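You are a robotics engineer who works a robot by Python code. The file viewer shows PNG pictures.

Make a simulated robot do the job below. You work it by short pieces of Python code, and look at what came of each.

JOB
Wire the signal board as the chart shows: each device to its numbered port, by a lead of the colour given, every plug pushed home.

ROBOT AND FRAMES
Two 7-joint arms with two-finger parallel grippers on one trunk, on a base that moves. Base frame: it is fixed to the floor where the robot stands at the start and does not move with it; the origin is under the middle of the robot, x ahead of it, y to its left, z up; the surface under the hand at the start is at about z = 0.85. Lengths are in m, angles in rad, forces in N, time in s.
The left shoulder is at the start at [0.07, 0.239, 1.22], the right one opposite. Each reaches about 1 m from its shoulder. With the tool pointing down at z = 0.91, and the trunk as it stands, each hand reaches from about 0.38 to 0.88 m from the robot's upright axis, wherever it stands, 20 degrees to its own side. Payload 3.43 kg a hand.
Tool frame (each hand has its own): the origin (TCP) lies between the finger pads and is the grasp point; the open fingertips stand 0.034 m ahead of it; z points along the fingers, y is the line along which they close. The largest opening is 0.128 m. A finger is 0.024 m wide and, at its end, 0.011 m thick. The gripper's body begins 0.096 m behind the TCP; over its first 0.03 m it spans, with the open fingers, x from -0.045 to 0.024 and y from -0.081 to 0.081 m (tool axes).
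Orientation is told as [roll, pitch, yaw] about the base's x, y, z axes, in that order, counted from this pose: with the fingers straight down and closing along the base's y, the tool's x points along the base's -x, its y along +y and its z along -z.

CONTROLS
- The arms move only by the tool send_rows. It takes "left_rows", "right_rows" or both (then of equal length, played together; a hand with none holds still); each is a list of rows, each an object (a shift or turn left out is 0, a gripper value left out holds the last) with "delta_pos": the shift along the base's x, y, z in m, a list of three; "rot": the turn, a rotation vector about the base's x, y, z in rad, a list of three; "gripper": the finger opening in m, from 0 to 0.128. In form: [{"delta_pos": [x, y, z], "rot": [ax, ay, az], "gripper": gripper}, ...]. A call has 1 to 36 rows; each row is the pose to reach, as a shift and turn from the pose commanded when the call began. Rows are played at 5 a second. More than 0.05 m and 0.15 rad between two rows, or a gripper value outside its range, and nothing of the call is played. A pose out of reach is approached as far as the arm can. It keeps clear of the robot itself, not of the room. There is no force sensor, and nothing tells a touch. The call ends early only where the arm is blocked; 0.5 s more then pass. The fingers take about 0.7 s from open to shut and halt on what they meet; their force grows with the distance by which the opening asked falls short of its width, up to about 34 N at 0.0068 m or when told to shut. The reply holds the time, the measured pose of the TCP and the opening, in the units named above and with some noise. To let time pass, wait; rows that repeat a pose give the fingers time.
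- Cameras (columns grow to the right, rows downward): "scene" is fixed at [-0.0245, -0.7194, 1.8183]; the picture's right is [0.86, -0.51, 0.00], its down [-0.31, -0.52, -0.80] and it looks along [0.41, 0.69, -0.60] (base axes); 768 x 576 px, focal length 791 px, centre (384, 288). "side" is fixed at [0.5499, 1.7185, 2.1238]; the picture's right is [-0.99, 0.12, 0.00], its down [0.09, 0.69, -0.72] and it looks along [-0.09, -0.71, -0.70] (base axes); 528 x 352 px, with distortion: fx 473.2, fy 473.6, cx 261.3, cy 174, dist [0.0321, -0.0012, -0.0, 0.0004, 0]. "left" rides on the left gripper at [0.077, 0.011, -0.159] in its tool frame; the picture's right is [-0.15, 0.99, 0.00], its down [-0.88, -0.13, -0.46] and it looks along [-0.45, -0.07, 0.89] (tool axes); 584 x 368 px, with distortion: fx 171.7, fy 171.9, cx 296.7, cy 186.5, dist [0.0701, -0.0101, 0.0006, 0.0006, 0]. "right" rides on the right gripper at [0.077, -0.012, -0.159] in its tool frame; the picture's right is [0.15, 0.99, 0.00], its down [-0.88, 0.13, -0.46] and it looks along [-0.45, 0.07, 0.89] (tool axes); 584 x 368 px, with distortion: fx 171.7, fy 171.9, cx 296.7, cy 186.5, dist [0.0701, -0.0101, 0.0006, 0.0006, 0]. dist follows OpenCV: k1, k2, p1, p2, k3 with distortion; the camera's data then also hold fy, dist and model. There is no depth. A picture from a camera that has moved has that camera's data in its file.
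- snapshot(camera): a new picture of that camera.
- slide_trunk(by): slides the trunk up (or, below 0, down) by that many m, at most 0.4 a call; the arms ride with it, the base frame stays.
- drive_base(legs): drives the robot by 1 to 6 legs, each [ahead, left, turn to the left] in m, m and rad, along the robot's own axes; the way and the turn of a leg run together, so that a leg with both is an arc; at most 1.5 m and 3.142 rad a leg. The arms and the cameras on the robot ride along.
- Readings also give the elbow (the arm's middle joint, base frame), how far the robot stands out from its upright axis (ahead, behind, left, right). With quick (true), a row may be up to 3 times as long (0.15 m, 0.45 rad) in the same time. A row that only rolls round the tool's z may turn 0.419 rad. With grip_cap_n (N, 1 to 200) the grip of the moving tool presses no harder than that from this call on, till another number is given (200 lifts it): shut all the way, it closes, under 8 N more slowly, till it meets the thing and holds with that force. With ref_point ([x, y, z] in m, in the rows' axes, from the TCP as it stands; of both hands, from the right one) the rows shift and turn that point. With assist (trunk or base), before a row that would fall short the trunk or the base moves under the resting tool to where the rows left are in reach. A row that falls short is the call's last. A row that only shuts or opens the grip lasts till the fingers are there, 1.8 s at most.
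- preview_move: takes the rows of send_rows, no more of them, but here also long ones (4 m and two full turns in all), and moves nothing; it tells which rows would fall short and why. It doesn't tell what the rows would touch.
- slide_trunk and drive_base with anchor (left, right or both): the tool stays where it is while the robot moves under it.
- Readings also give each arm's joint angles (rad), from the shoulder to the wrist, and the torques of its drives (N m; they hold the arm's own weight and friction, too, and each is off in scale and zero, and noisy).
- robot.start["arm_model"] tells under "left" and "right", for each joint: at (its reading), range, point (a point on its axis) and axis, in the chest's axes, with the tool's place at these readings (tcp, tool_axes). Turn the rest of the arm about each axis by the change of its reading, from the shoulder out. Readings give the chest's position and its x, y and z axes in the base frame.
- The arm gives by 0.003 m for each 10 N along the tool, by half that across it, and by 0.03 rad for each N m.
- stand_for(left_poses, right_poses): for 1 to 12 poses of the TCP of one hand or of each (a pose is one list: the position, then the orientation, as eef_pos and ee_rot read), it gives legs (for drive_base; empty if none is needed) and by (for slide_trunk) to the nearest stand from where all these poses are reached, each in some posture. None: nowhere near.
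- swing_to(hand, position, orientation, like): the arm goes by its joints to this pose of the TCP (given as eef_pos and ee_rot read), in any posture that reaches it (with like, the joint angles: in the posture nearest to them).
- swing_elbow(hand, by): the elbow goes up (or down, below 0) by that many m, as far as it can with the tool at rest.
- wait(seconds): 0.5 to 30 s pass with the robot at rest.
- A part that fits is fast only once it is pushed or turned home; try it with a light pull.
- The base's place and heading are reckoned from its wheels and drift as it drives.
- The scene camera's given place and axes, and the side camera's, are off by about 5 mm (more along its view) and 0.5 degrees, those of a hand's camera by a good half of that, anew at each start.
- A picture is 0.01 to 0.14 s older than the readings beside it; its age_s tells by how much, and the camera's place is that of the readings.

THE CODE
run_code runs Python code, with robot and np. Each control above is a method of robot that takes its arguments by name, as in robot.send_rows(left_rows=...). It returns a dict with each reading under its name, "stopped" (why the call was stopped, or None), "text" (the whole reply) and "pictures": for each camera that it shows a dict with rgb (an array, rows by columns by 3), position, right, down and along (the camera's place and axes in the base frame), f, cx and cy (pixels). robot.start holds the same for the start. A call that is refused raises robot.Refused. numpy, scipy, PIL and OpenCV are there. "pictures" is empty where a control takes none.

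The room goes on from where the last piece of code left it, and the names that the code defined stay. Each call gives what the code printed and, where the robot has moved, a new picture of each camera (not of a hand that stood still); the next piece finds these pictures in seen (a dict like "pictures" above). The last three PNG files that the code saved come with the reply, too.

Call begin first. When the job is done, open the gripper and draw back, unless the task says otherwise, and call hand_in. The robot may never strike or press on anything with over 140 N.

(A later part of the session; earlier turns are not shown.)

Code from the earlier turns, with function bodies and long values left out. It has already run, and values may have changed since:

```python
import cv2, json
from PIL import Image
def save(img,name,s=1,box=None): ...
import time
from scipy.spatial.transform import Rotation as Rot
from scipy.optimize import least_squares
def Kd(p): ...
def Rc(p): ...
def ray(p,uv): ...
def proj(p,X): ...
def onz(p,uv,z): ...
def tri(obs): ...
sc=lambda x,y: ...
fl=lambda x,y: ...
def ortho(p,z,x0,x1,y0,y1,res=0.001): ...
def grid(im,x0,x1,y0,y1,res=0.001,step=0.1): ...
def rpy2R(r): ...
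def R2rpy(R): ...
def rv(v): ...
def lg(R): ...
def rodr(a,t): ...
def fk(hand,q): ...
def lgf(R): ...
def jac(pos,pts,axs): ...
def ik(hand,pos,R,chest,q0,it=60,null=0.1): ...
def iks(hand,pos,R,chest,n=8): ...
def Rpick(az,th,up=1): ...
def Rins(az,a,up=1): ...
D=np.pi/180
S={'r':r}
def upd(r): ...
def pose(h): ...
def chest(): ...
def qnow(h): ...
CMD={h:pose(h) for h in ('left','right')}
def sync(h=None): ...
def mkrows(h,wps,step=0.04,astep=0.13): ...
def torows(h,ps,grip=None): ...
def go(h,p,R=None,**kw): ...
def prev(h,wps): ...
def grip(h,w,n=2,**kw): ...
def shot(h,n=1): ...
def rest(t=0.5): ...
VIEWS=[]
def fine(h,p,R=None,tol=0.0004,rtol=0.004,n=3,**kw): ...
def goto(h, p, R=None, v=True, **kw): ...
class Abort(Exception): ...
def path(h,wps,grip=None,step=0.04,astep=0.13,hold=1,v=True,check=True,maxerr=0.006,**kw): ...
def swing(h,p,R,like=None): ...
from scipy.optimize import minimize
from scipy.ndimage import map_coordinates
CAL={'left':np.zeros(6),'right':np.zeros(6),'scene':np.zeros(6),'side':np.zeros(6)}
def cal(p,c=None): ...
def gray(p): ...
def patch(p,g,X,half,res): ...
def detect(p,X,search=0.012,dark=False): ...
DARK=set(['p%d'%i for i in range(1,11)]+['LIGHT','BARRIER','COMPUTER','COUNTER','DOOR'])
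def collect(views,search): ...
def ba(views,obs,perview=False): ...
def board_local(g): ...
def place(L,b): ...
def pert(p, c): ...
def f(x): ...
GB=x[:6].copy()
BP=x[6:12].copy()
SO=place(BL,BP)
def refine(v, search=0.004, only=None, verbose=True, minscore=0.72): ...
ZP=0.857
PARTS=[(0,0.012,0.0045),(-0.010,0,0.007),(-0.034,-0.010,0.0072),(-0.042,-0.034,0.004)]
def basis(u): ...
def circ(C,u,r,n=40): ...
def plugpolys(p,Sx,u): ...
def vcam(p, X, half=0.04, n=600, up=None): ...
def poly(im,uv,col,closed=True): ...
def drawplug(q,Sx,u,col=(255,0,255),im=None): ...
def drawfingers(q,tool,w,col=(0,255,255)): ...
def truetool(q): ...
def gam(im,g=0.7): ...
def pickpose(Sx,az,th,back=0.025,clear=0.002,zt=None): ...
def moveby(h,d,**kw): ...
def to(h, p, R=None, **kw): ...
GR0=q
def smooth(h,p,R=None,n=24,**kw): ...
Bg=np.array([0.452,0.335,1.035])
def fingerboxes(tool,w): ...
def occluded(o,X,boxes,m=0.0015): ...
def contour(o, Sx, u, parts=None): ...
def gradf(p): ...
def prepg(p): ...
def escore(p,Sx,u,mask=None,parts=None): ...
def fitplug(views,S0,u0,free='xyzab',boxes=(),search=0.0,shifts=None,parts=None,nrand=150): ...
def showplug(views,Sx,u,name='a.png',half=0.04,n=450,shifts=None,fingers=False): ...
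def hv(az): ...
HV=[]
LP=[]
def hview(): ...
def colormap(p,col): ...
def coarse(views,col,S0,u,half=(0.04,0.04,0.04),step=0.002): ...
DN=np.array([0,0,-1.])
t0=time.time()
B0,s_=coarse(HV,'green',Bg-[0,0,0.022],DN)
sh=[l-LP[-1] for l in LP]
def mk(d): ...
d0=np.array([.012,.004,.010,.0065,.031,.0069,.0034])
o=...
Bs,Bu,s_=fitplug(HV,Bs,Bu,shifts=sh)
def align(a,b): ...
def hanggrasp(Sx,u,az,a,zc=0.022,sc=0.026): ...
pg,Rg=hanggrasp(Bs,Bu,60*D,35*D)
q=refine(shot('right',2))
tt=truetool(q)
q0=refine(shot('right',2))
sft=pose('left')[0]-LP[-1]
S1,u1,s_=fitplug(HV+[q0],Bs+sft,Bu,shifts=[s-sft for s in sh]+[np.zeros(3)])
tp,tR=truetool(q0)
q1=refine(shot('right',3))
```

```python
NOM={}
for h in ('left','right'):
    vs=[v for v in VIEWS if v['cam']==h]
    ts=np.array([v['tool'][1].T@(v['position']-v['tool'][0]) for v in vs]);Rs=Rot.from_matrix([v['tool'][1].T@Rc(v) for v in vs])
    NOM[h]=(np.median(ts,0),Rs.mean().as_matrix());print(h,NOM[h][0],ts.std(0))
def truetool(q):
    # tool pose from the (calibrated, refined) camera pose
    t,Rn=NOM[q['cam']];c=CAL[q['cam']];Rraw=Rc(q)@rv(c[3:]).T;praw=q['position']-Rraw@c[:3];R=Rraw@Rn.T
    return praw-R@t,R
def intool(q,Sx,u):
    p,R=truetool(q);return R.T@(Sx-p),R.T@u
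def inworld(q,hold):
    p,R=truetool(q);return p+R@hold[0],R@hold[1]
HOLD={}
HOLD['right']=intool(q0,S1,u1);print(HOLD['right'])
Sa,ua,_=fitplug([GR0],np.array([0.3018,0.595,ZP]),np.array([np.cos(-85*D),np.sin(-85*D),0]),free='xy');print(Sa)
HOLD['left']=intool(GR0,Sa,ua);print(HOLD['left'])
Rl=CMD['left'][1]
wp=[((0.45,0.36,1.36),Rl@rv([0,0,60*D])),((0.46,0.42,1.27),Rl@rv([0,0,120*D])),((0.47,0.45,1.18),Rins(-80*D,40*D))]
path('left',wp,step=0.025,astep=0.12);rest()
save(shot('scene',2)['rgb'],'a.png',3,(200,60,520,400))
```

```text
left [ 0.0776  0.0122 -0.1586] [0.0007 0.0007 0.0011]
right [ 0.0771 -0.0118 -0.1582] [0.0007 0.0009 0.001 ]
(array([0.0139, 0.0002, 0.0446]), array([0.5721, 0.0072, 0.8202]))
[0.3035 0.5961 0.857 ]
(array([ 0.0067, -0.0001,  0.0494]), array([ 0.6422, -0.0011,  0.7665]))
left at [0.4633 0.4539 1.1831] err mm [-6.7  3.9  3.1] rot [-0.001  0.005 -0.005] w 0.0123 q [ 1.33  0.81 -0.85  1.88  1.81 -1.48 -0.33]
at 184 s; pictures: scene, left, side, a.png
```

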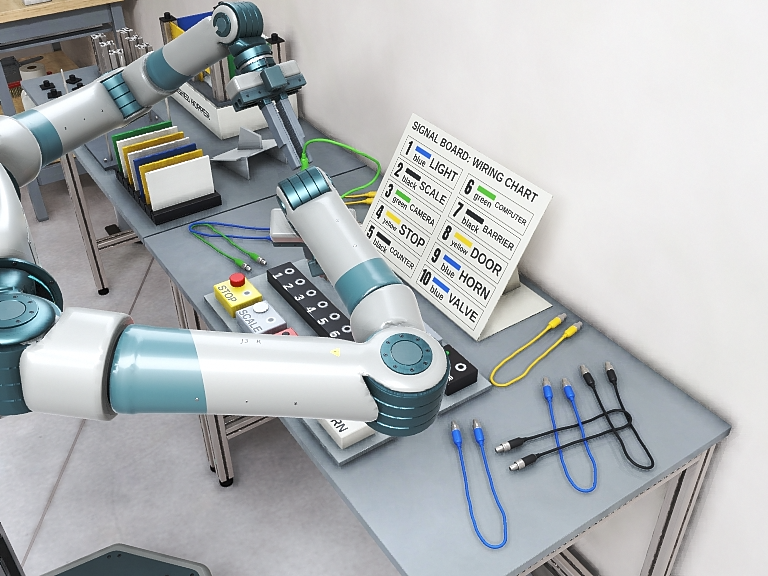

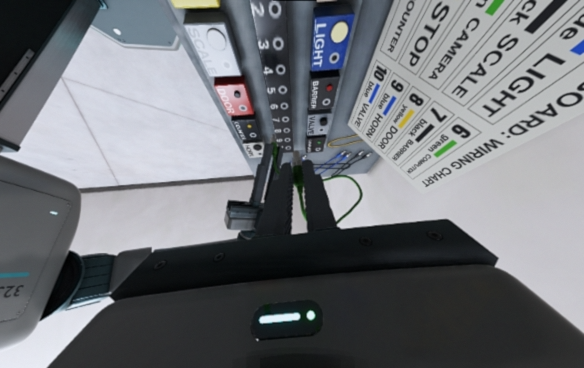

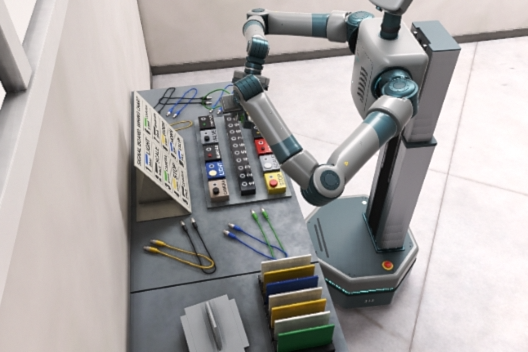

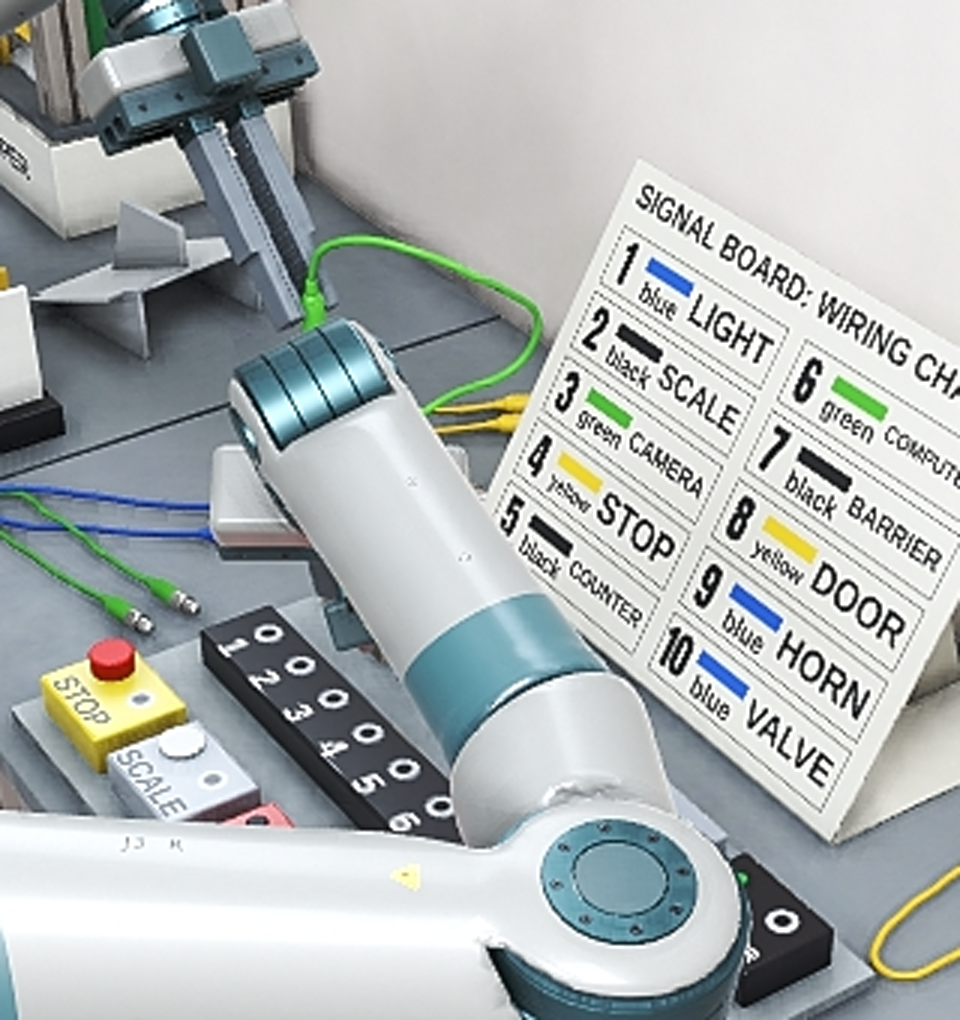

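```python
def plugpose(h,Sx,az,u=DN):
    # tool pose that puts the held plug's shoulder at Sx, pointing along u
    s,ut=HOLD[h];a=np.arctan2(ut[0],ut[2]);R=Rins(az,a);R=align(R@ut,u)@R
    return np.array(Sx)-R@s,R
pR,RR=plugpose('right',(0.50,0.21,0.975),45*D);pL,RL=plugpose('left',(0.50,0.35,0.975),-45*D)
print(prev('right',[(pR,RR)]),prev('left',[(pL,RL)]))
go('left',(0.47,0.45,1.12),step=0.025)
smooth('right',pR,RR,n=10)
smooth('left',pL,RL,n=12)
for i in range(8):
    r=rest(0.5);print(r['left_eef_pos'],r['right_eef_pos'],r['chest position'])
qL=refine(shot('left',3));qR=refine(shot('right',3))
SL,uL=inworld(qL,HOLD['left']);SR,uR=inworld(qR,HOLD['right'])
showplug([qL,qR],SL,uL,'a.png',half=0.035,n=500,fingers=False);showplug([qR,qL],SR,uR,'b.png',half=0.035,n=500)
```

```text
every row is in reach every row is in reach
left at [0.4632 0.4514 1.122 ] err mm [-6.8  1.4  2. ] rot [-0.001  0.007 -0.002] w 0.0123 q [ 1.21  0.83 -0.87  1.92  1.74 -1.4  -0.37]
right at [0.4907 0.1995 1.0192] err mm [ 0.8 -0.6 -0.3] rot [ 0.     0.002 -0.   ] w 0.0123 q [ 1.33  0.73 -1.34  2.07  1.13 -1.19  0.55]
left at [0.4738 0.3697 1.0181] err mm [-7.4  0.8  0.9] rot [-0.006  0.009  0.001] w 0.0123 q [ 1.08  0.68 -1.05  2.16  1.   -1.33  0.54]
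[0.4737, 0.3698, 1.018] [0.4909, 0.1991, 1.0193] [-0.1233, 0.2947, 1.241]
[0.4738, 0.3698, 1.018] [0.4909, 0.1991, 1.0193] [-0.1233, 0.2947, 1.241]
[0.4738, 0.3699, 1.018] [0.4909, 0.1991, 1.0194] [-0.1233, 0.2947, 1.241]
[0.4738, 0.3698, 1.018] [0.4909, 0.1991, 1.0194] [-0.1233, 0.2947, 1.241]
[0.4738, 0.3698, 1.018] [0.4909, 0.1991, 1.0194] [-0.1233, 0.2947, 1.241]
[0.4738, 0.3698, 1.018] [0.4909, 0.1991, 1.0194] [-0.1233, 0.2947, 1.241]
[0.4738, 0.3698, 1.018] [0.4909, 0.1991, 1.0193] [-0.1233, 0.2947, 1.241]
[0.4738, 0.3698, 1.018] [0.4909, 0.1991, 1.0194] [-0.1233, 0.2947, 1.241]
refine ['p3', 'p4', 'p5', 'p6', 'p7', 'p8', 'CAMERA', 'LIGHT', 'BARRIER', 'DOOR'] c [-0.4  0.3 -1.   0.  -1.2  0.8] max e 0.13
refine ['p6', 'p9', 'p10', 'STOP', 'SCALE', 'DOOR', 'VALVE', 'COMPUTER'] c [-0.4 -0.4 -0.3  0.4  0.3 -0.1] max e 0.18
at 195 s; pictures: scene, right, left, side, a.png, b.png
```

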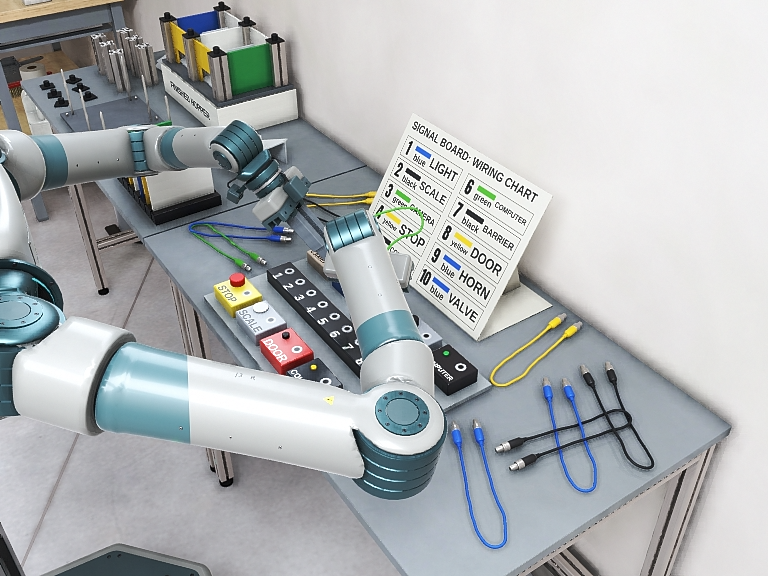

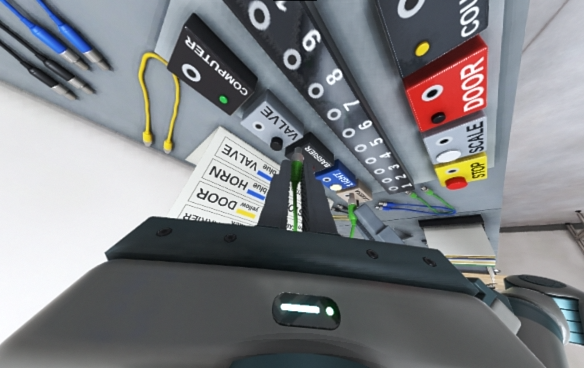

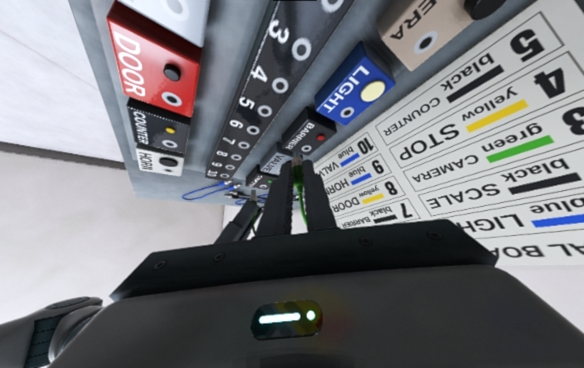

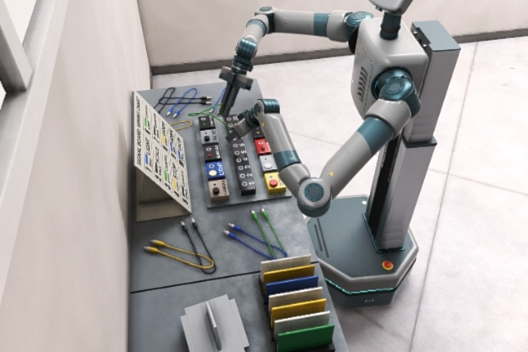

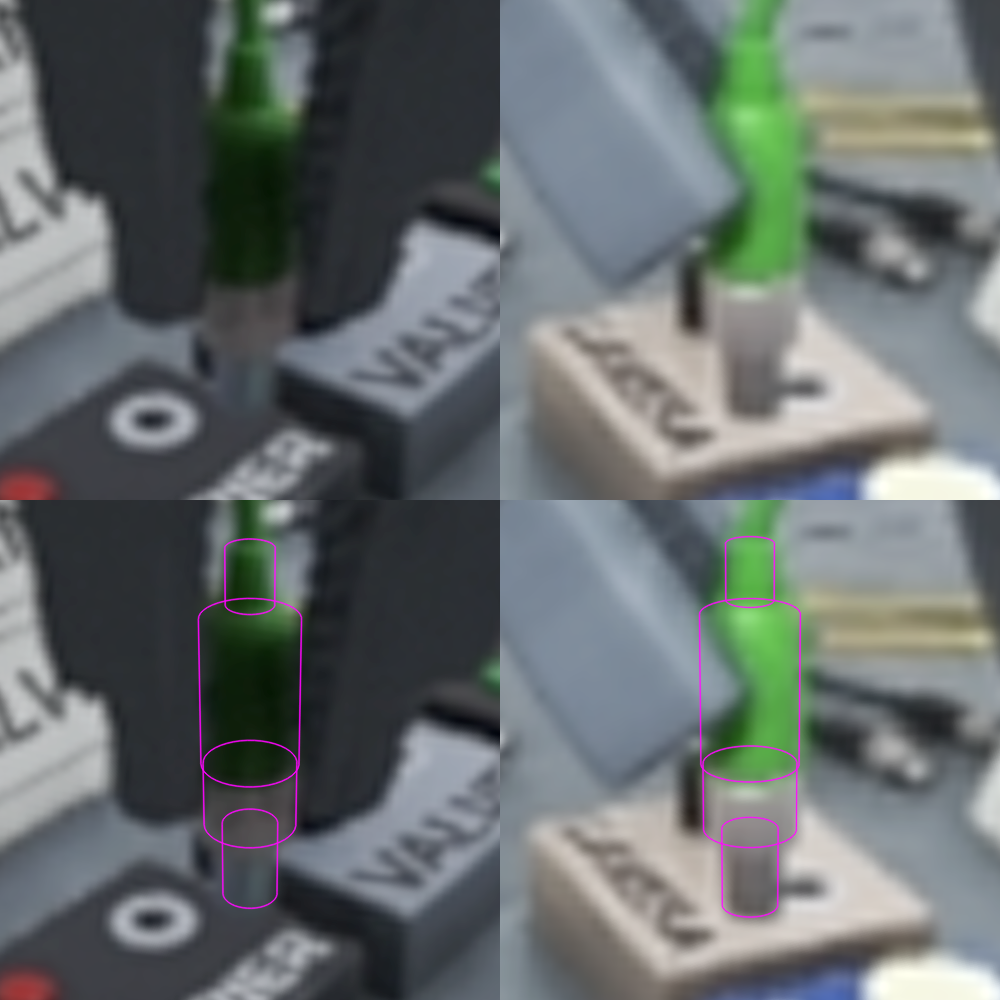

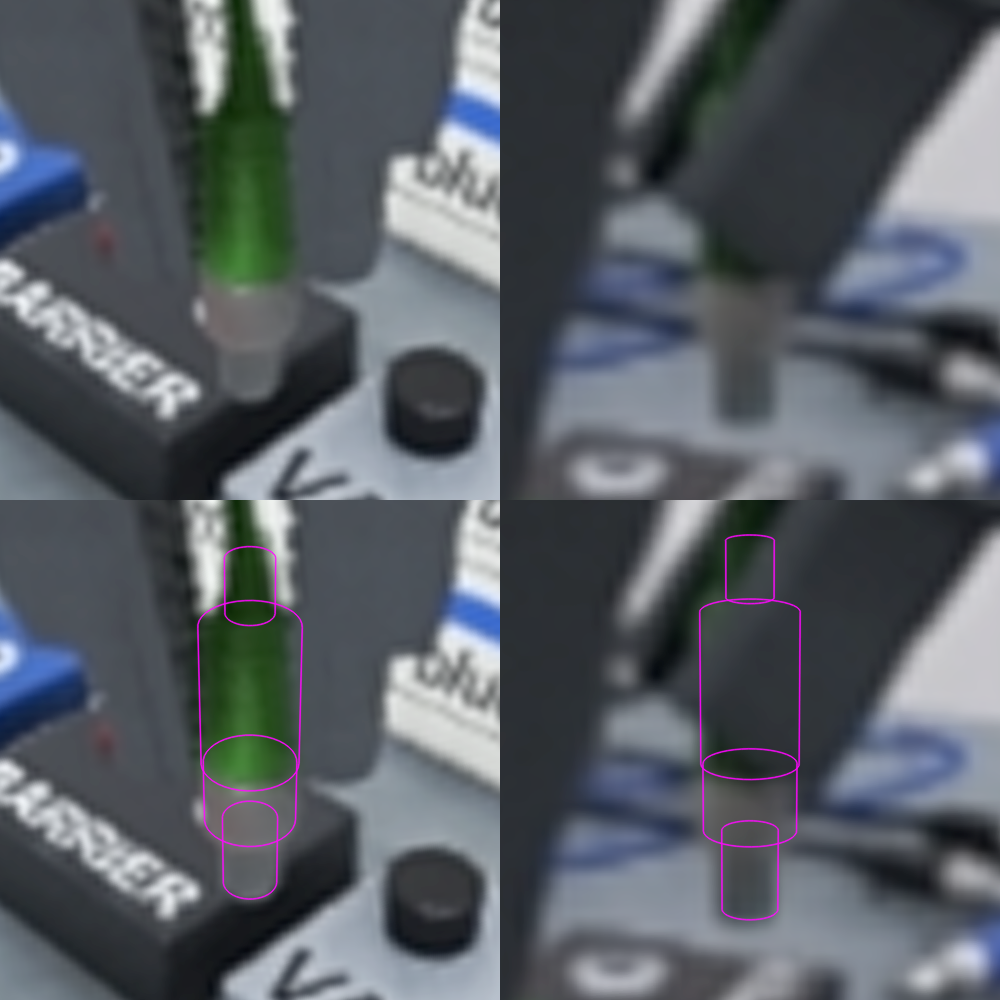

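```python
bx=fingerboxes(truetool(qL),qL['w'])+fingerboxes(truetool(qR),qR['w'])
a_=fitplug([qL,qR],SL,uL,boxes=bx);print('L',(a_[0]-SL)*1e3,a_[1],uL)
b_=fitplug([qL,qR],SR,uR,boxes=bx);print('R',(b_[0]-SR)*1e3,b_[1],uR)
def look(h,n=2,verbose=False):
    return refine(shot(h,n),verbose=verbose)
def servo(h,St,tol=0.0003,n=6,rot=True,ztol=0.001,gain=1.0):
    for i in range(n+1):
        q=look(h);Sx,u=inworld(q,HOLD[h]);tip=Sx+0.012*u;e=np.array(St)+0.012*DN-tip;A=align(u,DN)
        print('  servo',i,'n',q['n'],'e mm',(e*1e3).round(2),'tilt deg',(u[:2]/D).round(1),'c',(q['c']*1e3).round(1))
        if (np.linalg.norm(e[:2])<tol and abs(e[2])<ztol and (not rot or np.hypot(*u[:2])<0.02)) or i==n: break
        if not rot or np.hypot(*u[:2])<0.01: A=np.eye(3)
        p,R=truetool(q);d=e*gain+(A@(p-tip)-(p-tip))
        path(h,[(CMD[h][0]+d,A@CMD[h][1])],v=False,check=False,step=0.01,hold=2)
    return q,e
pR,RR=plugpose('right',(0.53,0.14,0.965),55*D);to('right',pR,RR,step=0.02)
pL,RL=plugpose('left',SO['p6']+[0,0,0.04],-50*D);to('left',pL,RL,step=0.02)
moveby('left',[0,0,-0.02],step=0.01)
qL,e=servo('left',SO['p6']+[0,0,0.016])
qR=look('right',2,True)
SL,uL=inworld(qL,HOLD['left'])
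def showins(views,Sx,u,name,sock,half=0.03,n=500):
    top=[];bot=[]
    for p in views:
        w=vcam(p,SO[sock]+[0,0,0.016],half,n);top.append(w['rgb'].copy());drawplug(w,Sx,u)
        poly(w['rgb'],proj(w,circ(SO[sock],DN,0.0045)),(255,255,0));bot.append(w['rgb'])
    Image.fromarray(gam(np.vstack([np.hstack(top),np.hstack(bot)]),0.7)).save(name)
showins([qL,qR],SL,uL,'a.png','p6')
```

```text
L [ 0.7707  0.7266 -0.486 ] [-0.0117 -0.0032 -0.9999] [-0.0062 -0.0045 -1.    ]
R [ 0.6466  0.1497 -0.4098] [-0.0254 -0.0411 -0.9988] [-0.0012  0.0003 -1.    ]
right at [0.5215 0.131  1.013 ] err mm [0.8 1.5 3.4] rot [-0.003 -0.    -0.005] w 0.0123 q [ 1.33  0.85 -1.33  1.91  1.38 -1.07  0.08]
left at [0.4508 0.3066 0.9737] err mm [-6.8  2.9  1. ] rot [-0.006  0.006 -0.001] w 0.0123 q [ 1.01  0.57 -1.13  2.15  0.87 -1.3   0.53]
left at [0.4511 0.3063 0.9556] err mm [-6.5  2.6  2.9] rot [-0.006  0.006 -0.001] w 0.0123 q [ 0.98  0.57 -1.14  2.13  0.83 -1.28  0.52]
  servo 0 n 6 e mm [-1.39 -1.28 -5.09] tilt deg [ 0.2 -0. ] c [-0.5  0.  -0.3 -0.3 -0.9 -1.9]
  servo 1 n 6 e mm [-0.68  0.27 -0.7 ] tilt deg [0.3 0. ] c [ 0.9 -0.2 -0.1  1.3 -1.7 -0.8]
  servo 2 n 5 e mm [ 0.7  -0.44  0.49] tilt deg [ 0.3 -0. ] c [ 1.9 -0.1 -1.7  0.8 -1.5 -0.4]
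  servo 3 n 5 e mm [ 0.12 -0.26  0.69] tilt deg [ 0.2 -0. ] c [ 0.1 -0.6 -1.  -0.  -1.1  0.2]
refine ['p8', 'DOOR', 'COUNTER', 'COMPUTER'] c [-0.1 -0.4 -0.9 -0.8  0.2 -1.2] max e 0.22
at 202 s; pictures: scene, right, left, side, a.png
```

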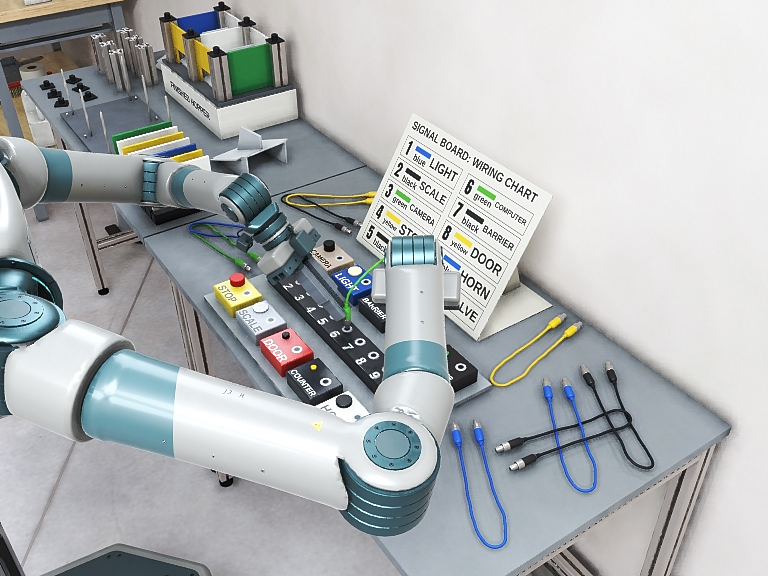

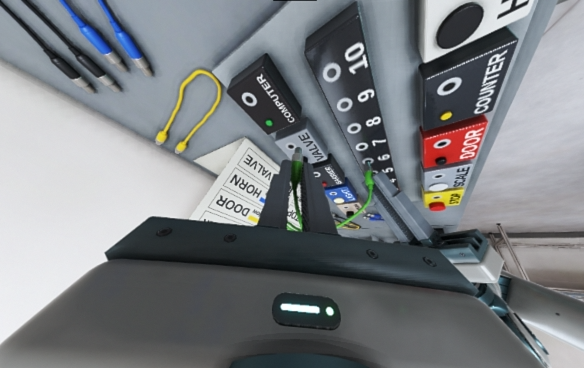

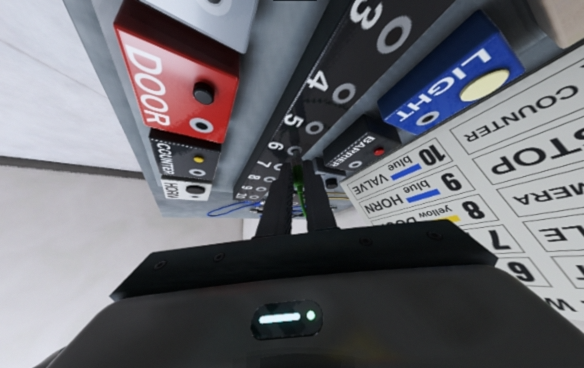

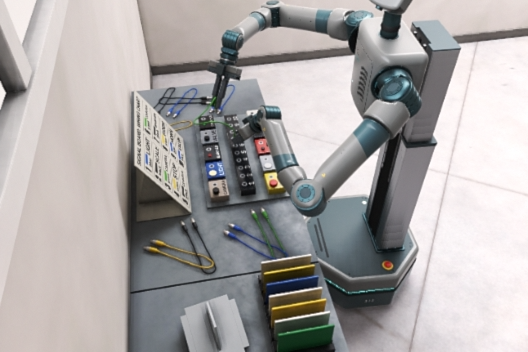

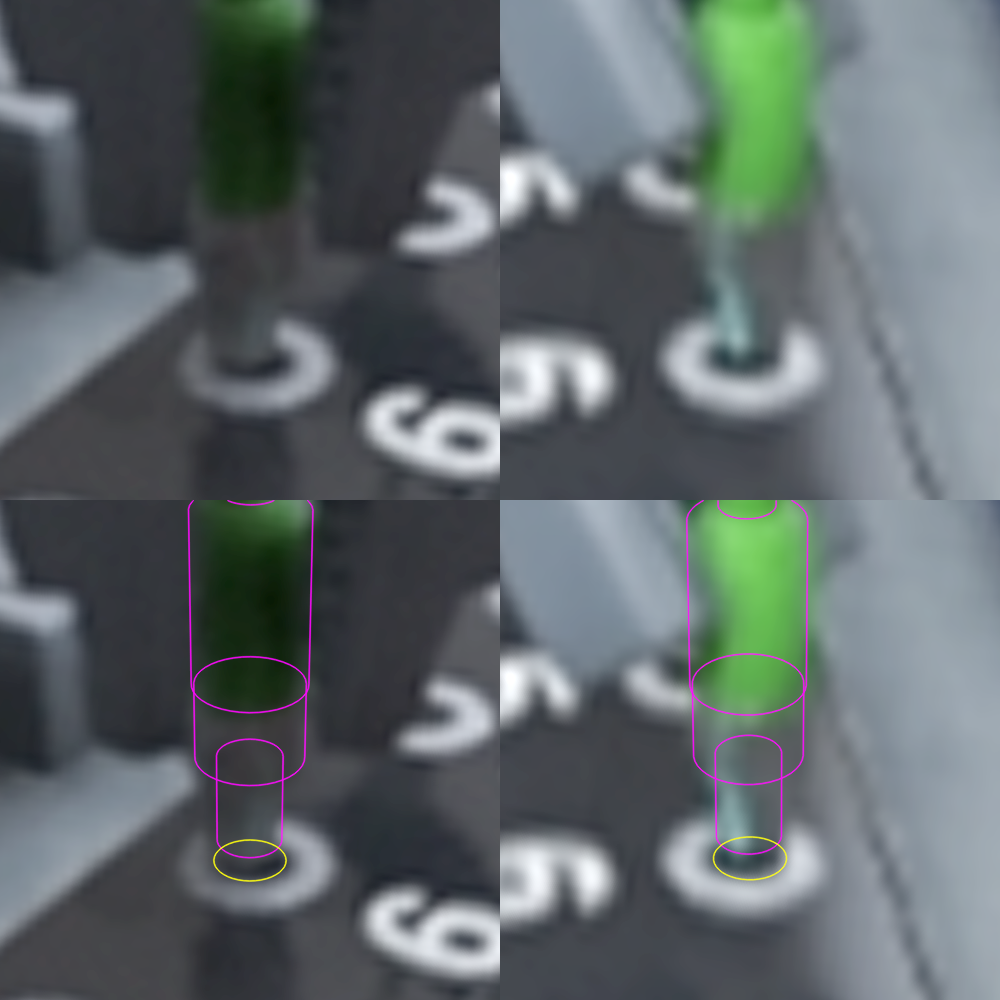

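```python
def socksheet(q,ns,name,half=0.018):
    ims=[]
    for n in ns:
        w=vcam(q,SO[n],half,260);poly(w['rgb'],proj(w,circ(SO[n],DN,0.005)),(255,255,0));poly(w['rgb'],proj(w,circ(SO[n],DN,0.010)),(255,255,0))
        cv2.putText(w['rgb'],n,(3,14),0,0.5,(255,0,0),1);ims.append(w['rgb'])
    return gam(np.hstack(ims))
for q in (qL,qR):
    print(q['cam'],(q['c']*1e3).round(1))
    for n in SO:
        d=detect(q,SO[n],0.004,n in DARK)
        if d and d['score']>0.5: print('  ',n,'score %.2f asym %.2f'%(d['score'],d['asym']),'res px',(d['uv']-proj(q,SO[n])).round(2),'mm',((d['X']-SO[n])*1e3).round(1)[:2],d['sv'].round(2))
Image.fromarray(np.vstack([socksheet(qL,['p3','p4','p5','p6','LIGHT','DOOR'],''),socksheet(qR,['p9','p8','p7','p6','COMPUTER','COUNTER'],'')])).save('a.png')
```

```text
left [ 0.1 -0.6 -1.  -0.  -1.1  0.2]
   p3 score 0.92 asym 0.22 res px [0.01 0.05] mm [ 0. -0.] [2.34 1.23]
   p4 score 0.92 asym 0.36 res px [-0.01 -0.06] mm [-0.1  0. ] [1.33 0.89]
   p5 score 0.91 asym 0.42 res px [-0.07  0.06] mm [-0.  -0.1] [0.95 0.64]
   p6 score 0.65 asym 1.34 res px [-0.49 -0.32] mm [-0.9  0.3] [0.78 0.46]
   p8 score 0.74 asym 0.78 res px [-0.27 -0.14] mm [-0.6  0.3] [0.6  0.26]
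   LIGHT score 0.96 asym 0.31 res px [ 0.03 -0.02] mm [-0.  0.] [1.3  0.47]
   BARRIER score 0.89 asym 0.52 res px [-0.05  0.  ] mm [-0.1 -0. ] [0.69 0.28]
   DOOR score 0.95 asym 0.26 res px [0.05 0.06] mm [ 0.  -0.1] [1.27 0.68]
   COUNTER score 0.92 asym 0.25 res px [-0.08 -0.03] mm [-0.1  0.1] [0.85 0.32]
right [-0.1 -0.4 -0.9 -0.8  0.2 -1.2]
   p5 score 0.51 asym 0.83 res px [-0.49  0.96] mm [1.3 3.3] [0.55 0.26]
   p6 score 0.75 asym 0.96 res px [-0.26 -0.16] mm [ 0.3 -0.7] [0.6  0.32]
   p7 score 0.92 asym 0.51 res px [-0.25  0.02] mm [ 0.4 -0.1] [0.66 0.39]
   p8 score 0.95 asym 0.35 res px [-0.21  0.09] mm [0.3 0. ] [0.73 0.5 ]
   p9 score 0.92 asym 0.48 res px [-0.17  0.15] mm [0.3 0.1] [0.84 0.66]
   p10 score 0.91 asym 0.44 res px [-0.14  0.29] mm [0.2 0.2] [1.03 0.88]
   DOOR score 0.95 asym 0.28 res px [-0.   -0.05] mm [ 0.  -0.1] [0.92 0.38]
   VALVE score 0.98 asym 0.59 res px [-0.32  0.03] mm [ 0.6 -0.1] [0.56 0.38]
   COUNTER score 0.95 asym 0.23 res px [ 0.05 -0.  ] mm [-0.  0.] [1.4  0.67]
   COMPUTER score 0.94 asym 0.23 res px [ 0.05 -0.01] mm [-0.1  0. ] [0.85 0.6 ]
at 202 s; pictures: a.png
```

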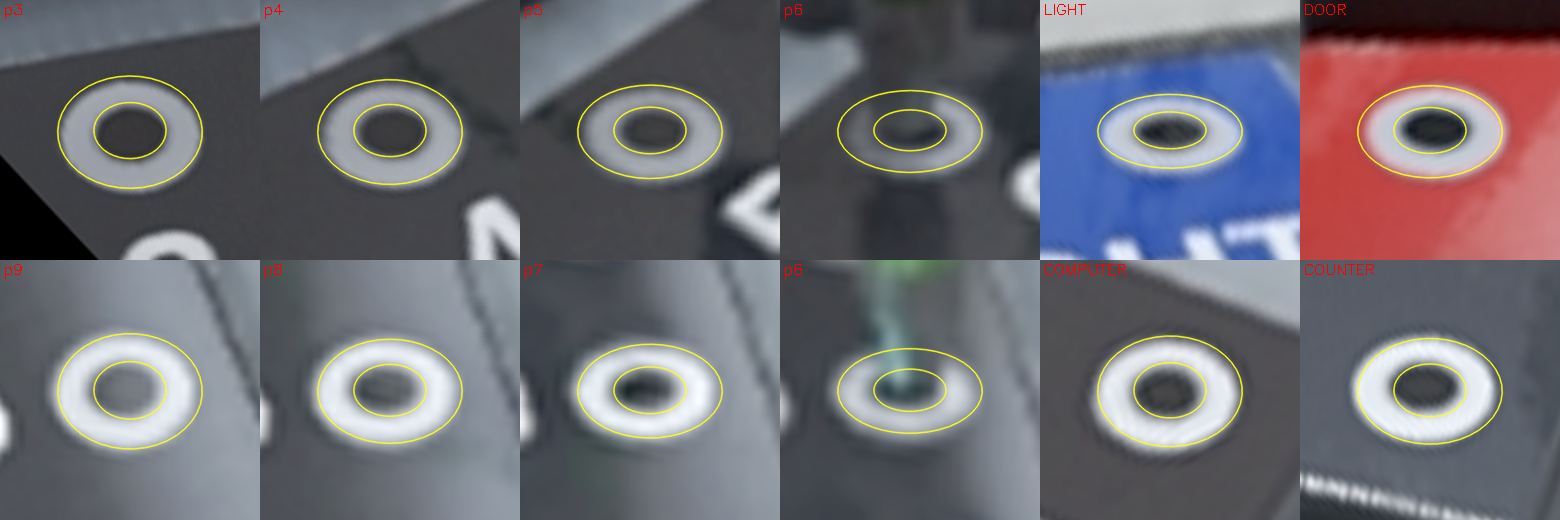

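```python
_a=np.arange(-24,25);_A,_B=np.meshgrid(_a,_a);_m=(_A**2+_B**2)<=24**2;OFF=np.c_[_A[_m],_B[_m],0*_A[_m]]*0.0005
assert np.abs(OFF+OFF[::-1]).max()==0
_a=np.arange(-24,25)*0.0005;_rr=np.hypot(*np.meshgrid(_a,_a))
TMPL={dk:(cv2.GaussianBlur(((_rr>0.0048)&((_rr<0.010)|(not dk))).astype(np.float32),(0,0),2),(_rr<(0.0121 if dk else 0.0086)).astype(np.float32)) for dk in (True,False)}
def detect(p,X,search=0.012,dark=False):
    Xc=Rc(p).T@(X-p['position'])
    if Xc[2]<0.03 or np.hypot(*Xc[:2])>2.1*Xc[2]: return None
    uv=proj(p,X)
    if not(12<uv[0]<p['rgb'].shape[1]-12 and 12<uv[1]<p['rgb'].shape[0]-12): return None
    J=np.c_[proj(p,X+[.001,0,0])-uv,proj(p,X+[0,.001,0])-uv]; sv=np.linalg.svd(J)[1]
    if sv[1]<0.2: return None
    g=gray(p); res=0.0005
    im,_=patch(p,g,X,search+0.012,res)
    T,M=TMPL[dark]
    sc_=cv2.matchTemplate(im,T,cv2.TM_CCOEFF_NORMED,mask=M); sc_[~np.isfinite(sc_)]=0
    i,j=np.unravel_index(sc_.argmax(),sc_.shape)
    if sc_.max()<0.5: return None
    X1=X+[i*res-search,j*res-search,0];u0=proj(p,X1+OFF)
    def f(d):
        u=u0+J@d; val=map_coordinates(g,[u[:,1],u[:,0]],order=1,mode='nearest')
        return (val-val[::-1])/(val.std()+1)
    d=np.zeros(2)
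    for k in range(8):
        Jf=np.c_[(f(d+[.1,0])-f(d-[.1,0]))/.2,(f(d+[0,.1])-f(d-[0,.1]))/.2];st=np.clip(np.linalg.lstsq(Jf,-f(d),rcond=None)[0],-0.7,0.7);d+=st
        if np.abs(st).max()<0.01:break
    X2=X1+[d[0]*1e-3,d[1]*1e-3,0]
    return dict(X=X2,uv=proj(p,X2),score=float(sc_.max()),asym=float(np.sqrt(np.mean(f(d)**2))),sv=sv)
for q in (qL,qR):
    for n in SO:
        d=detect(q,SO[n],0.004,n in DARK)
        if d and d['score']>0.7: print('  ',n,'score %.2f asym %.2f'%(d['score'],d['asym']),'mm',((d['X']-SO[n])*1e3).round(1)[:2])
t0=time.time()
obs=[o for o in collect(VIEWS,0.005) if o[3]['asym']<0.3];print(len(obs),np.percentile([o[3]['asym'] for o in obs],[10,50,90]))
byv={}
for o in obs: byv.setdefault(o[0],[]).append(o)
ids=list(byv)
x0=np.r_[GB,BP,CAL['left'],CAL['right'],np.zeros(6*len(ids))]
o=least_squares(f,x0,loss='soft_l1',f_scale=2,x_scale=0.001,max_nfev=12)
x=o.x; print(x[:6]*1e3,x[6:12]*1e3,x[12:18]*1e3,x[18:24]*1e3,sep='\n'); n=2*len(obs); print('rms px',np.sqrt(np.mean(o.fun[:n]**2))*0.12,np.median(np.abs(o.fun[:n]))*0.12,time.time()-t0)
print(x[24:].reshape(-1,6).std(0)*1e3)
```

```text
p3 score 0.96 asym 0.11 mm [-0.8 -0. ]
   p4 score 0.97 asym 0.31 mm [-0.9  0. ]
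   p5 score 0.97 asym 0.38 mm [-0.9 -0.1]
   p8 score 0.81 asym 0.87 mm [-1.6  0.4]
   p9 score 0.82 asym 0.67 mm [-1.1  0.5]
   LIGHT score 0.96 asym 0.24 mm [-0.9  0. ]
   BARRIER score 0.94 asym 0.49 mm [-1.  0.]
   DOOR score 0.94 asym 0.20 mm [-0.9 -0.1]
   COUNTER score 0.96 asym 0.24 mm [-1.   0.1]
   p6 score 0.78 asym 0.97 mm [-0.6 -0.7]
   p7 score 0.94 asym 0.57 mm [-0.5 -0.1]
   p8 score 0.97 asym 0.40 mm [-0.6  0. ]
   p9 score 0.95 asym 0.54 mm [-0.7  0.1]
   p10 score 0.95 asym 0.47 mm [-0.7  0.2]
   SCALE score 0.98 asym 0.14 mm [-0.7  0.2]
   DOOR score 0.93 asym 0.24 mm [-0.9 -0.1]
   VALVE score 0.99 asym 0.61 mm [-0.4 -0.2]
   COUNTER score 0.98 asym 0.19 mm [-0.9  0. ]
   COMPUTER score 0.99 asym 0.17 mm [-1.  0.]
220 [0.0732 0.1685 0.2568]
[  43.9874   99.9584  106.8551 -102.919   -19.9551    0.1444]
[464.8835 305.883  891.2701   1.6964  -0.747   68.8482]
[-1.1164  0.0838  3.8174 -4.6879 -0.0654  1.1705]
[ 1.6448  0.0364  1.7764 -4.8014  1.8699 -1.8471]
rms px 0.07777810969468196 0.03576090157930878 19.11400866508484
[0.3405 0.4612 0.706  0.5849 0.4236 0.6423]
at 202 s; pictures: none, as the robot has not moved
```

```python
GB=np.array([0.044,0.1,0.1069,-0.1029,-0.02,0.0]);BP=x[6:12].copy();BP[2]+=0.00007;CAL['left']=x[12:18].copy();CAL['right']=x[18:24].copy()
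BL=board_local(GB); SO=place(BL,BP)
_Q=np.linalg.qr(OFF[:,:2])[0]
def detect(p,X,search=0.012,dark=False):
    Xc=Rc(p).T@(X-p['position'])
    if Xc[2]<0.03 or np.hypot(*Xc[:2])>2.1*Xc[2]: return None
    uv=proj(p,X)
    if not(12<uv[0]<p['rgb'].shape[1]-12 and 12<uv[1]<p['rgb'].shape[0]-12): return None
    J=np.c_[proj(p,X+[.001,0,0])-uv,proj(p,X+[0,.001,0])-uv]; sv=np.linalg.svd(J)[1]
    if sv[1]<0.2: return None
    g=gray(p); res=0.0005
    im,_=patch(p,g,X,search+0.012,res)
    T,M=TMPL[dark]
    sc_=cv2.matchTemplate(im,T,cv2.TM_CCOEFF_NORMED,mask=M); sc_[~np.isfinite(sc_)]=0
    i,j=np.unravel_index(sc_.argmax(),sc_.shape)
    if sc_.max()<0.5: return None
    X1=X+[i*res-search,j*res-search,0];u0=proj(p,X1+OFF)
    def f(d):
        u=u0+J@d; val=map_coordinates(g,[u[:,1],u[:,0]],order=1,mode='nearest')
        r=(val-val[::-1])/(val.std()+1); return r-_Q@(_Q.T@r)
    d=np.zeros(2)
    for k in range(8):
        Jf=np.c_[(f(d+[.1,0])-f(d-[.1,0]))/.2,(f(d+[0,.1])-f(d-[0,.1]))/.2];st=np.clip(np.linalg.lstsq(Jf,-f(d),rcond=None)[0],-0.7,0.7);d+=st
        if np.abs(st).max()<0.01:break
    X2=X1+[d[0]*1e-3,d[1]*1e-3,0]
    return dict(X=X2,uv=proj(p,X2),score=float(sc_.max()),asym=float(np.sqrt(np.mean(f(d)**2))),sv=sv)
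qL=look('left',3,True);qR=look('right',3,True)
SL,uL=inworld(qL,HOLD['left'])
bx=fingerboxes(truetool(qL),qL['w'])+fingerboxes(truetool(qR),qR['w'])
a_=fitplug([qL,qR],SL,uL,boxes=bx,free='xyz');print('L',(a_[0]-SL)*1e3)
a2=fitplug([qL,qR],SL,uL,boxes=bx);print('L',(a2[0]-SL)*1e3,a2[1])
HOLD['left']=intool(qL,a_[0],a_[1])
qL,e=servo('left',SO['p6']+[0,0,0.0155])
qR=look('right',2,True);SL,uL=inworld(qL,HOLD['left'])
showins([qL,qR],SL,uL,'a.png','p6')
```

```text
refine ['p3', 'p4', 'p5', 'p9', 'LIGHT', 'BARRIER', 'DOOR', 'COUNTER'] c [ 0.3 -0.6 -1.1  0.4 -0.2  0.1] max e 0.11
refine ['p7', 'p8', 'p9', 'p10', 'SCALE', 'DOOR', 'COUNTER', 'COMPUTER'] c [ 0.  -1.  -1.2  0.1  0.5 -0.8] max e 0.09
L [0.1772 1.2133 0.0385]
L [ 0.1827  1.2422 -0.0145] [ 0.0005  0.0095 -1.    ]
  servo 0 n 8 e mm [-0.94 -1.67  0.23] tilt deg [0.2 0. ] c [ 0.2 -0.6 -1.1  0.4 -0.2  0.1]
  servo 1 n 9 e mm [-0.17  0.29 -0.85] tilt deg [0.2 0. ] c [ 0.6 -0.5 -1.6  0.6 -2.2 -0.7]
  servo 2 n 8 e mm [-0.22  0.45  0.05] tilt deg [ 0.2 -0. ] c [ 1.5 -0.5 -0.6  2.2 -0.7 -1.7]
  servo 3 n 8 e mm [ 0.18 -0.2   1.33] tilt deg [0.2 0.1] c [ 0.6  0.4 -1.9  0.7 -0.3  0.7]
  servo 4 n 9 e mm [-0.34 -0.31 -0.39] tilt deg [0.2 0. ] c [-0.4  1.5 -1.4  1.4 -2.1  0.9]
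  servo 5 n 8 e mm [-0.    0.56  0.3 ] tilt deg [0.2 0. ] c [ 1.3  0.7 -1.   0.2 -0.7  0.4]
  servo 6 n 8 e mm [0.04 0.6  0.48] tilt deg [0.2 0. ] c [ 1.3  0.7 -1.1  0.2 -0.6  0.4]
refine ['p7', 'p8', 'p9', 'p10', 'SCALE', 'DOOR', 'COUNTER', 'COMPUTER'] c [ 0.1 -1.  -1.2  0.1  0.5 -0.7] max e 0.09
at 206 s; pictures: scene, side, a.png
```

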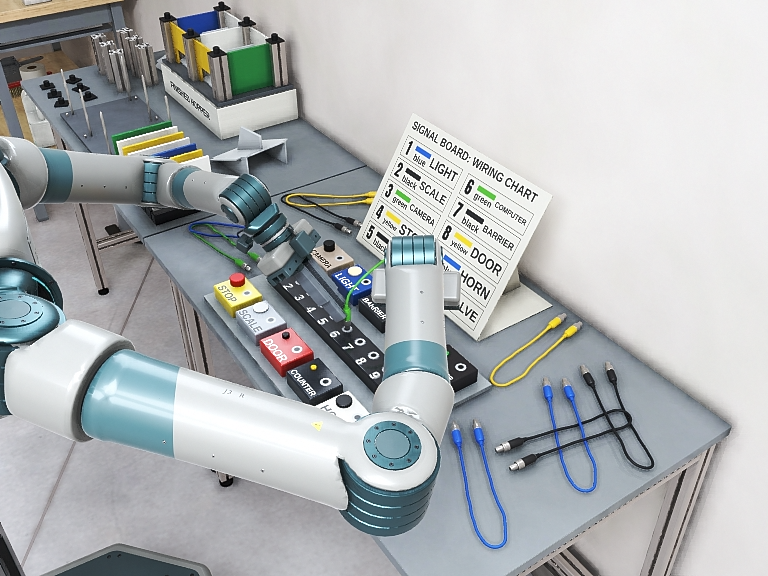

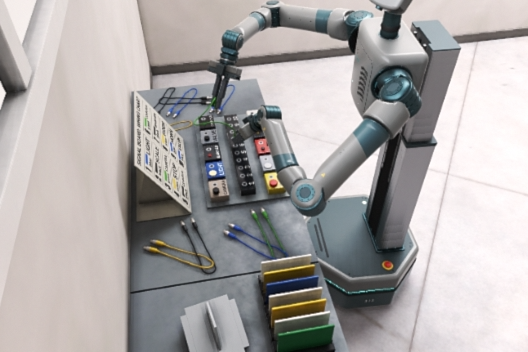

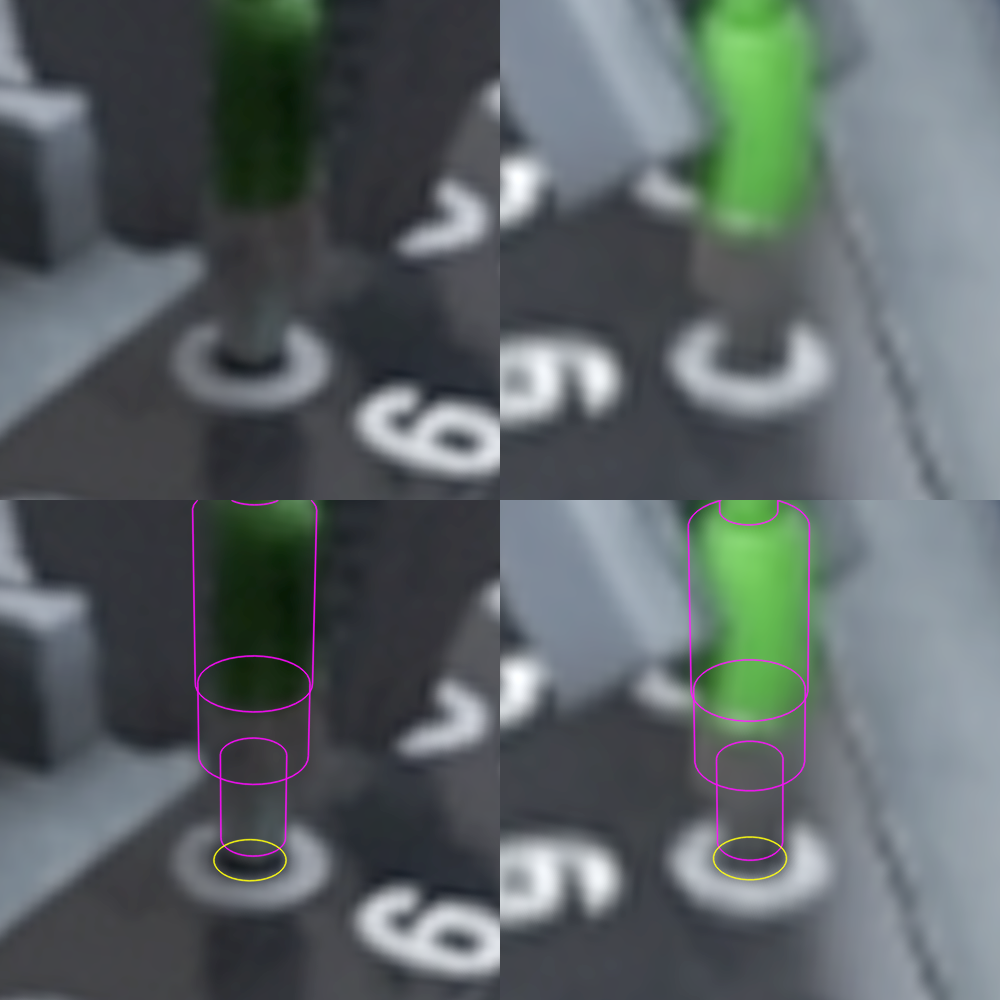

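```python
def pushsteps(h,sock,steps):
    out=[]
    for dz in steps:
        r=path(h,[(CMD[h][0]+[0,0,-dz],None)],v=False,check=False,step=0.002,hold=2,maxerr=0.03)
        q=look(h,1);Sx,u=inworld(q,HOLD[h]);out.append(q)
        print('  cmd z %.4f'%CMD[h][0][2],'meas-cmd',((pose(h)[0]-CMD[h][0])*1e3).round(1),'shoulder-socket mm',((Sx-SO[sock])*1e3).round(1),'n',q['n'],'w',r[h+'_width'],'tq',np.round(r[h+'_joint torques'],1))
    return out
o_=pushsteps('left','p6',[0.002]*5);qL=o_[-1]
qR=look('right',2);SL,uL=inworld(qL,HOLD['left']);showins([qL,qR],SL,uL,'a.png','p6')
```

```text
cmd z 0.9461 meas-cmd [-6.5  2.1  2.1] shoulder-socket mm [-0.2  0.8 14. ] n 8 w 0.0123 tq [22.   1.7  9.4  6.6 -0.6  0.8  0.4]
  cmd z 0.9441 meas-cmd [-6.5  2.6  1.7] shoulder-socket mm [-0.4  0.4 12.2] n 8 w 0.0123 tq [21.5  0.8  9.   7.3 -0.5  0.9  0.5]
  cmd z 0.9421 meas-cmd [-6.4  1.4  2.8] shoulder-socket mm [-0.4  0.4 11.4] n 8 w 0.0123 tq [21.   2.   9.   6.3 -0.5  0.8  0.4]
  cmd z 0.9401 meas-cmd [-6.2  1.8  4.4] shoulder-socket mm [-0.4  0.5 10.2] n 8 w 0.0123 tq [20.2  3.   8.1  5.8 -0.4  0.5  0.4]
  cmd z 0.9381 meas-cmd [-6.2  3.4  4.6] shoulder-socket mm [-0.4  0.5  8.1] n 7 w 0.0123 tq [20.2  2.6  8.   6.  -0.6  0.4  0.4]
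at 210 s; pictures: scene, left, side, a.png
```

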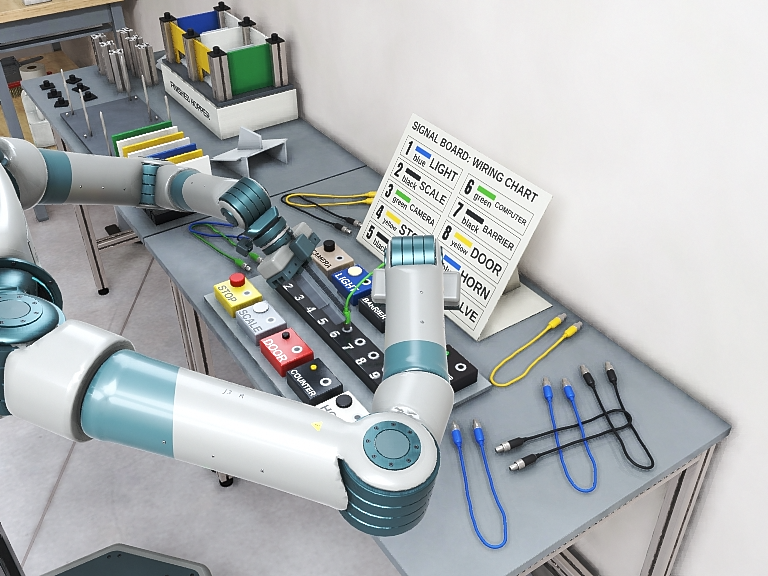

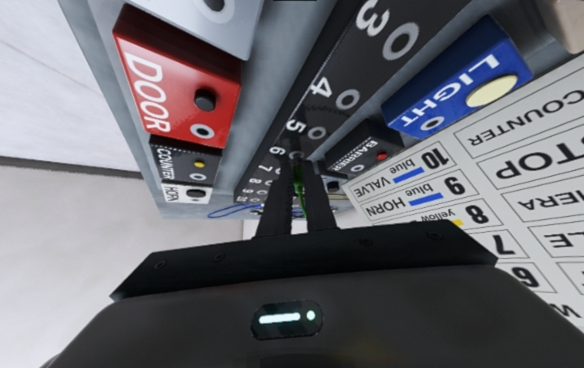

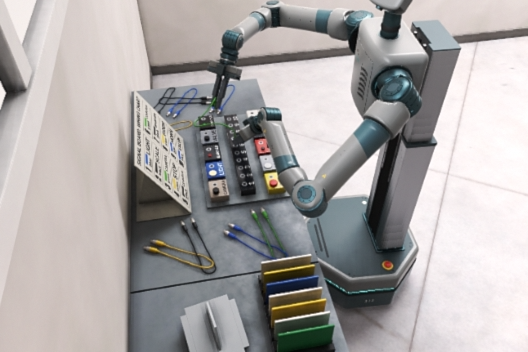

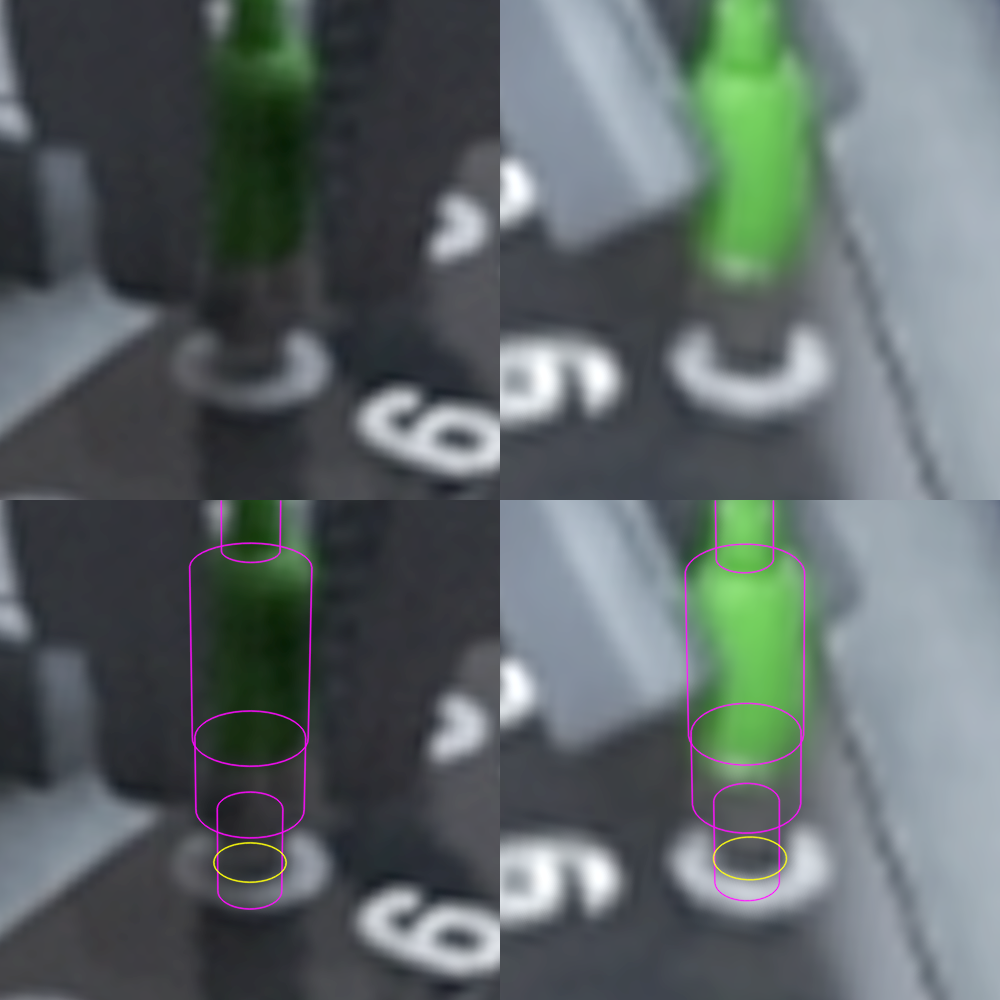

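```python
o_=pushsteps('left','p6',[0.002]*6);qL=o_[-1]
qR=look('right',2);SL,uL=inworld(qL,HOLD['left']);showins([qL,qR],SL,uL,'a.png','p6')
```

```text
cmd z 0.9361 meas-cmd [-6.1  1.3  5.3] shoulder-socket mm [-0.4  0.5  7.4] n 7 w 0.0123 tq [20.1  3.1  7.2  5.3 -0.3  0.1  0.4]
  cmd z 0.9341 meas-cmd [-6.3  2.1  5.5] shoulder-socket mm [-0.4  0.5  6.7] n 7 w 0.0123 tq [18.5  3.   6.2  5.3 -0.2  0.1  0.4]
  cmd z 0.9321 meas-cmd [-6.3  2.8  8. ] shoulder-socket mm [-0.4  0.5  6.1] n 7 w 0.0123 tq [16.9  3.3  5.8  4.5 -0.2 -0.2  0.4]
  cmd z 0.9301 meas-cmd [-6.6  2.5  7. ] shoulder-socket mm [-0.3  0.5  3.3] n 7 w 0.0123 tq [18.9  1.6  6.2  4.4 -0.2  0.2  0.4]
  cmd z 0.9281 meas-cmd [-5.8  2.8  6.5] shoulder-socket mm [-0.2  0.4  1.4] n 7 w 0.0123 tq [17.5  2.8  6.   4.2 -0.3  0.   0.4]
  cmd z 0.9261 meas-cmd [-6.   2.9  8.3] shoulder-socket mm [-0.1  0.4  1.3] n 7 w 0.0123 tq [14.7  2.5  3.3  4.1  0.4 -0.6  0.4]
at 214 s; pictures: scene, left, side, a.png
```

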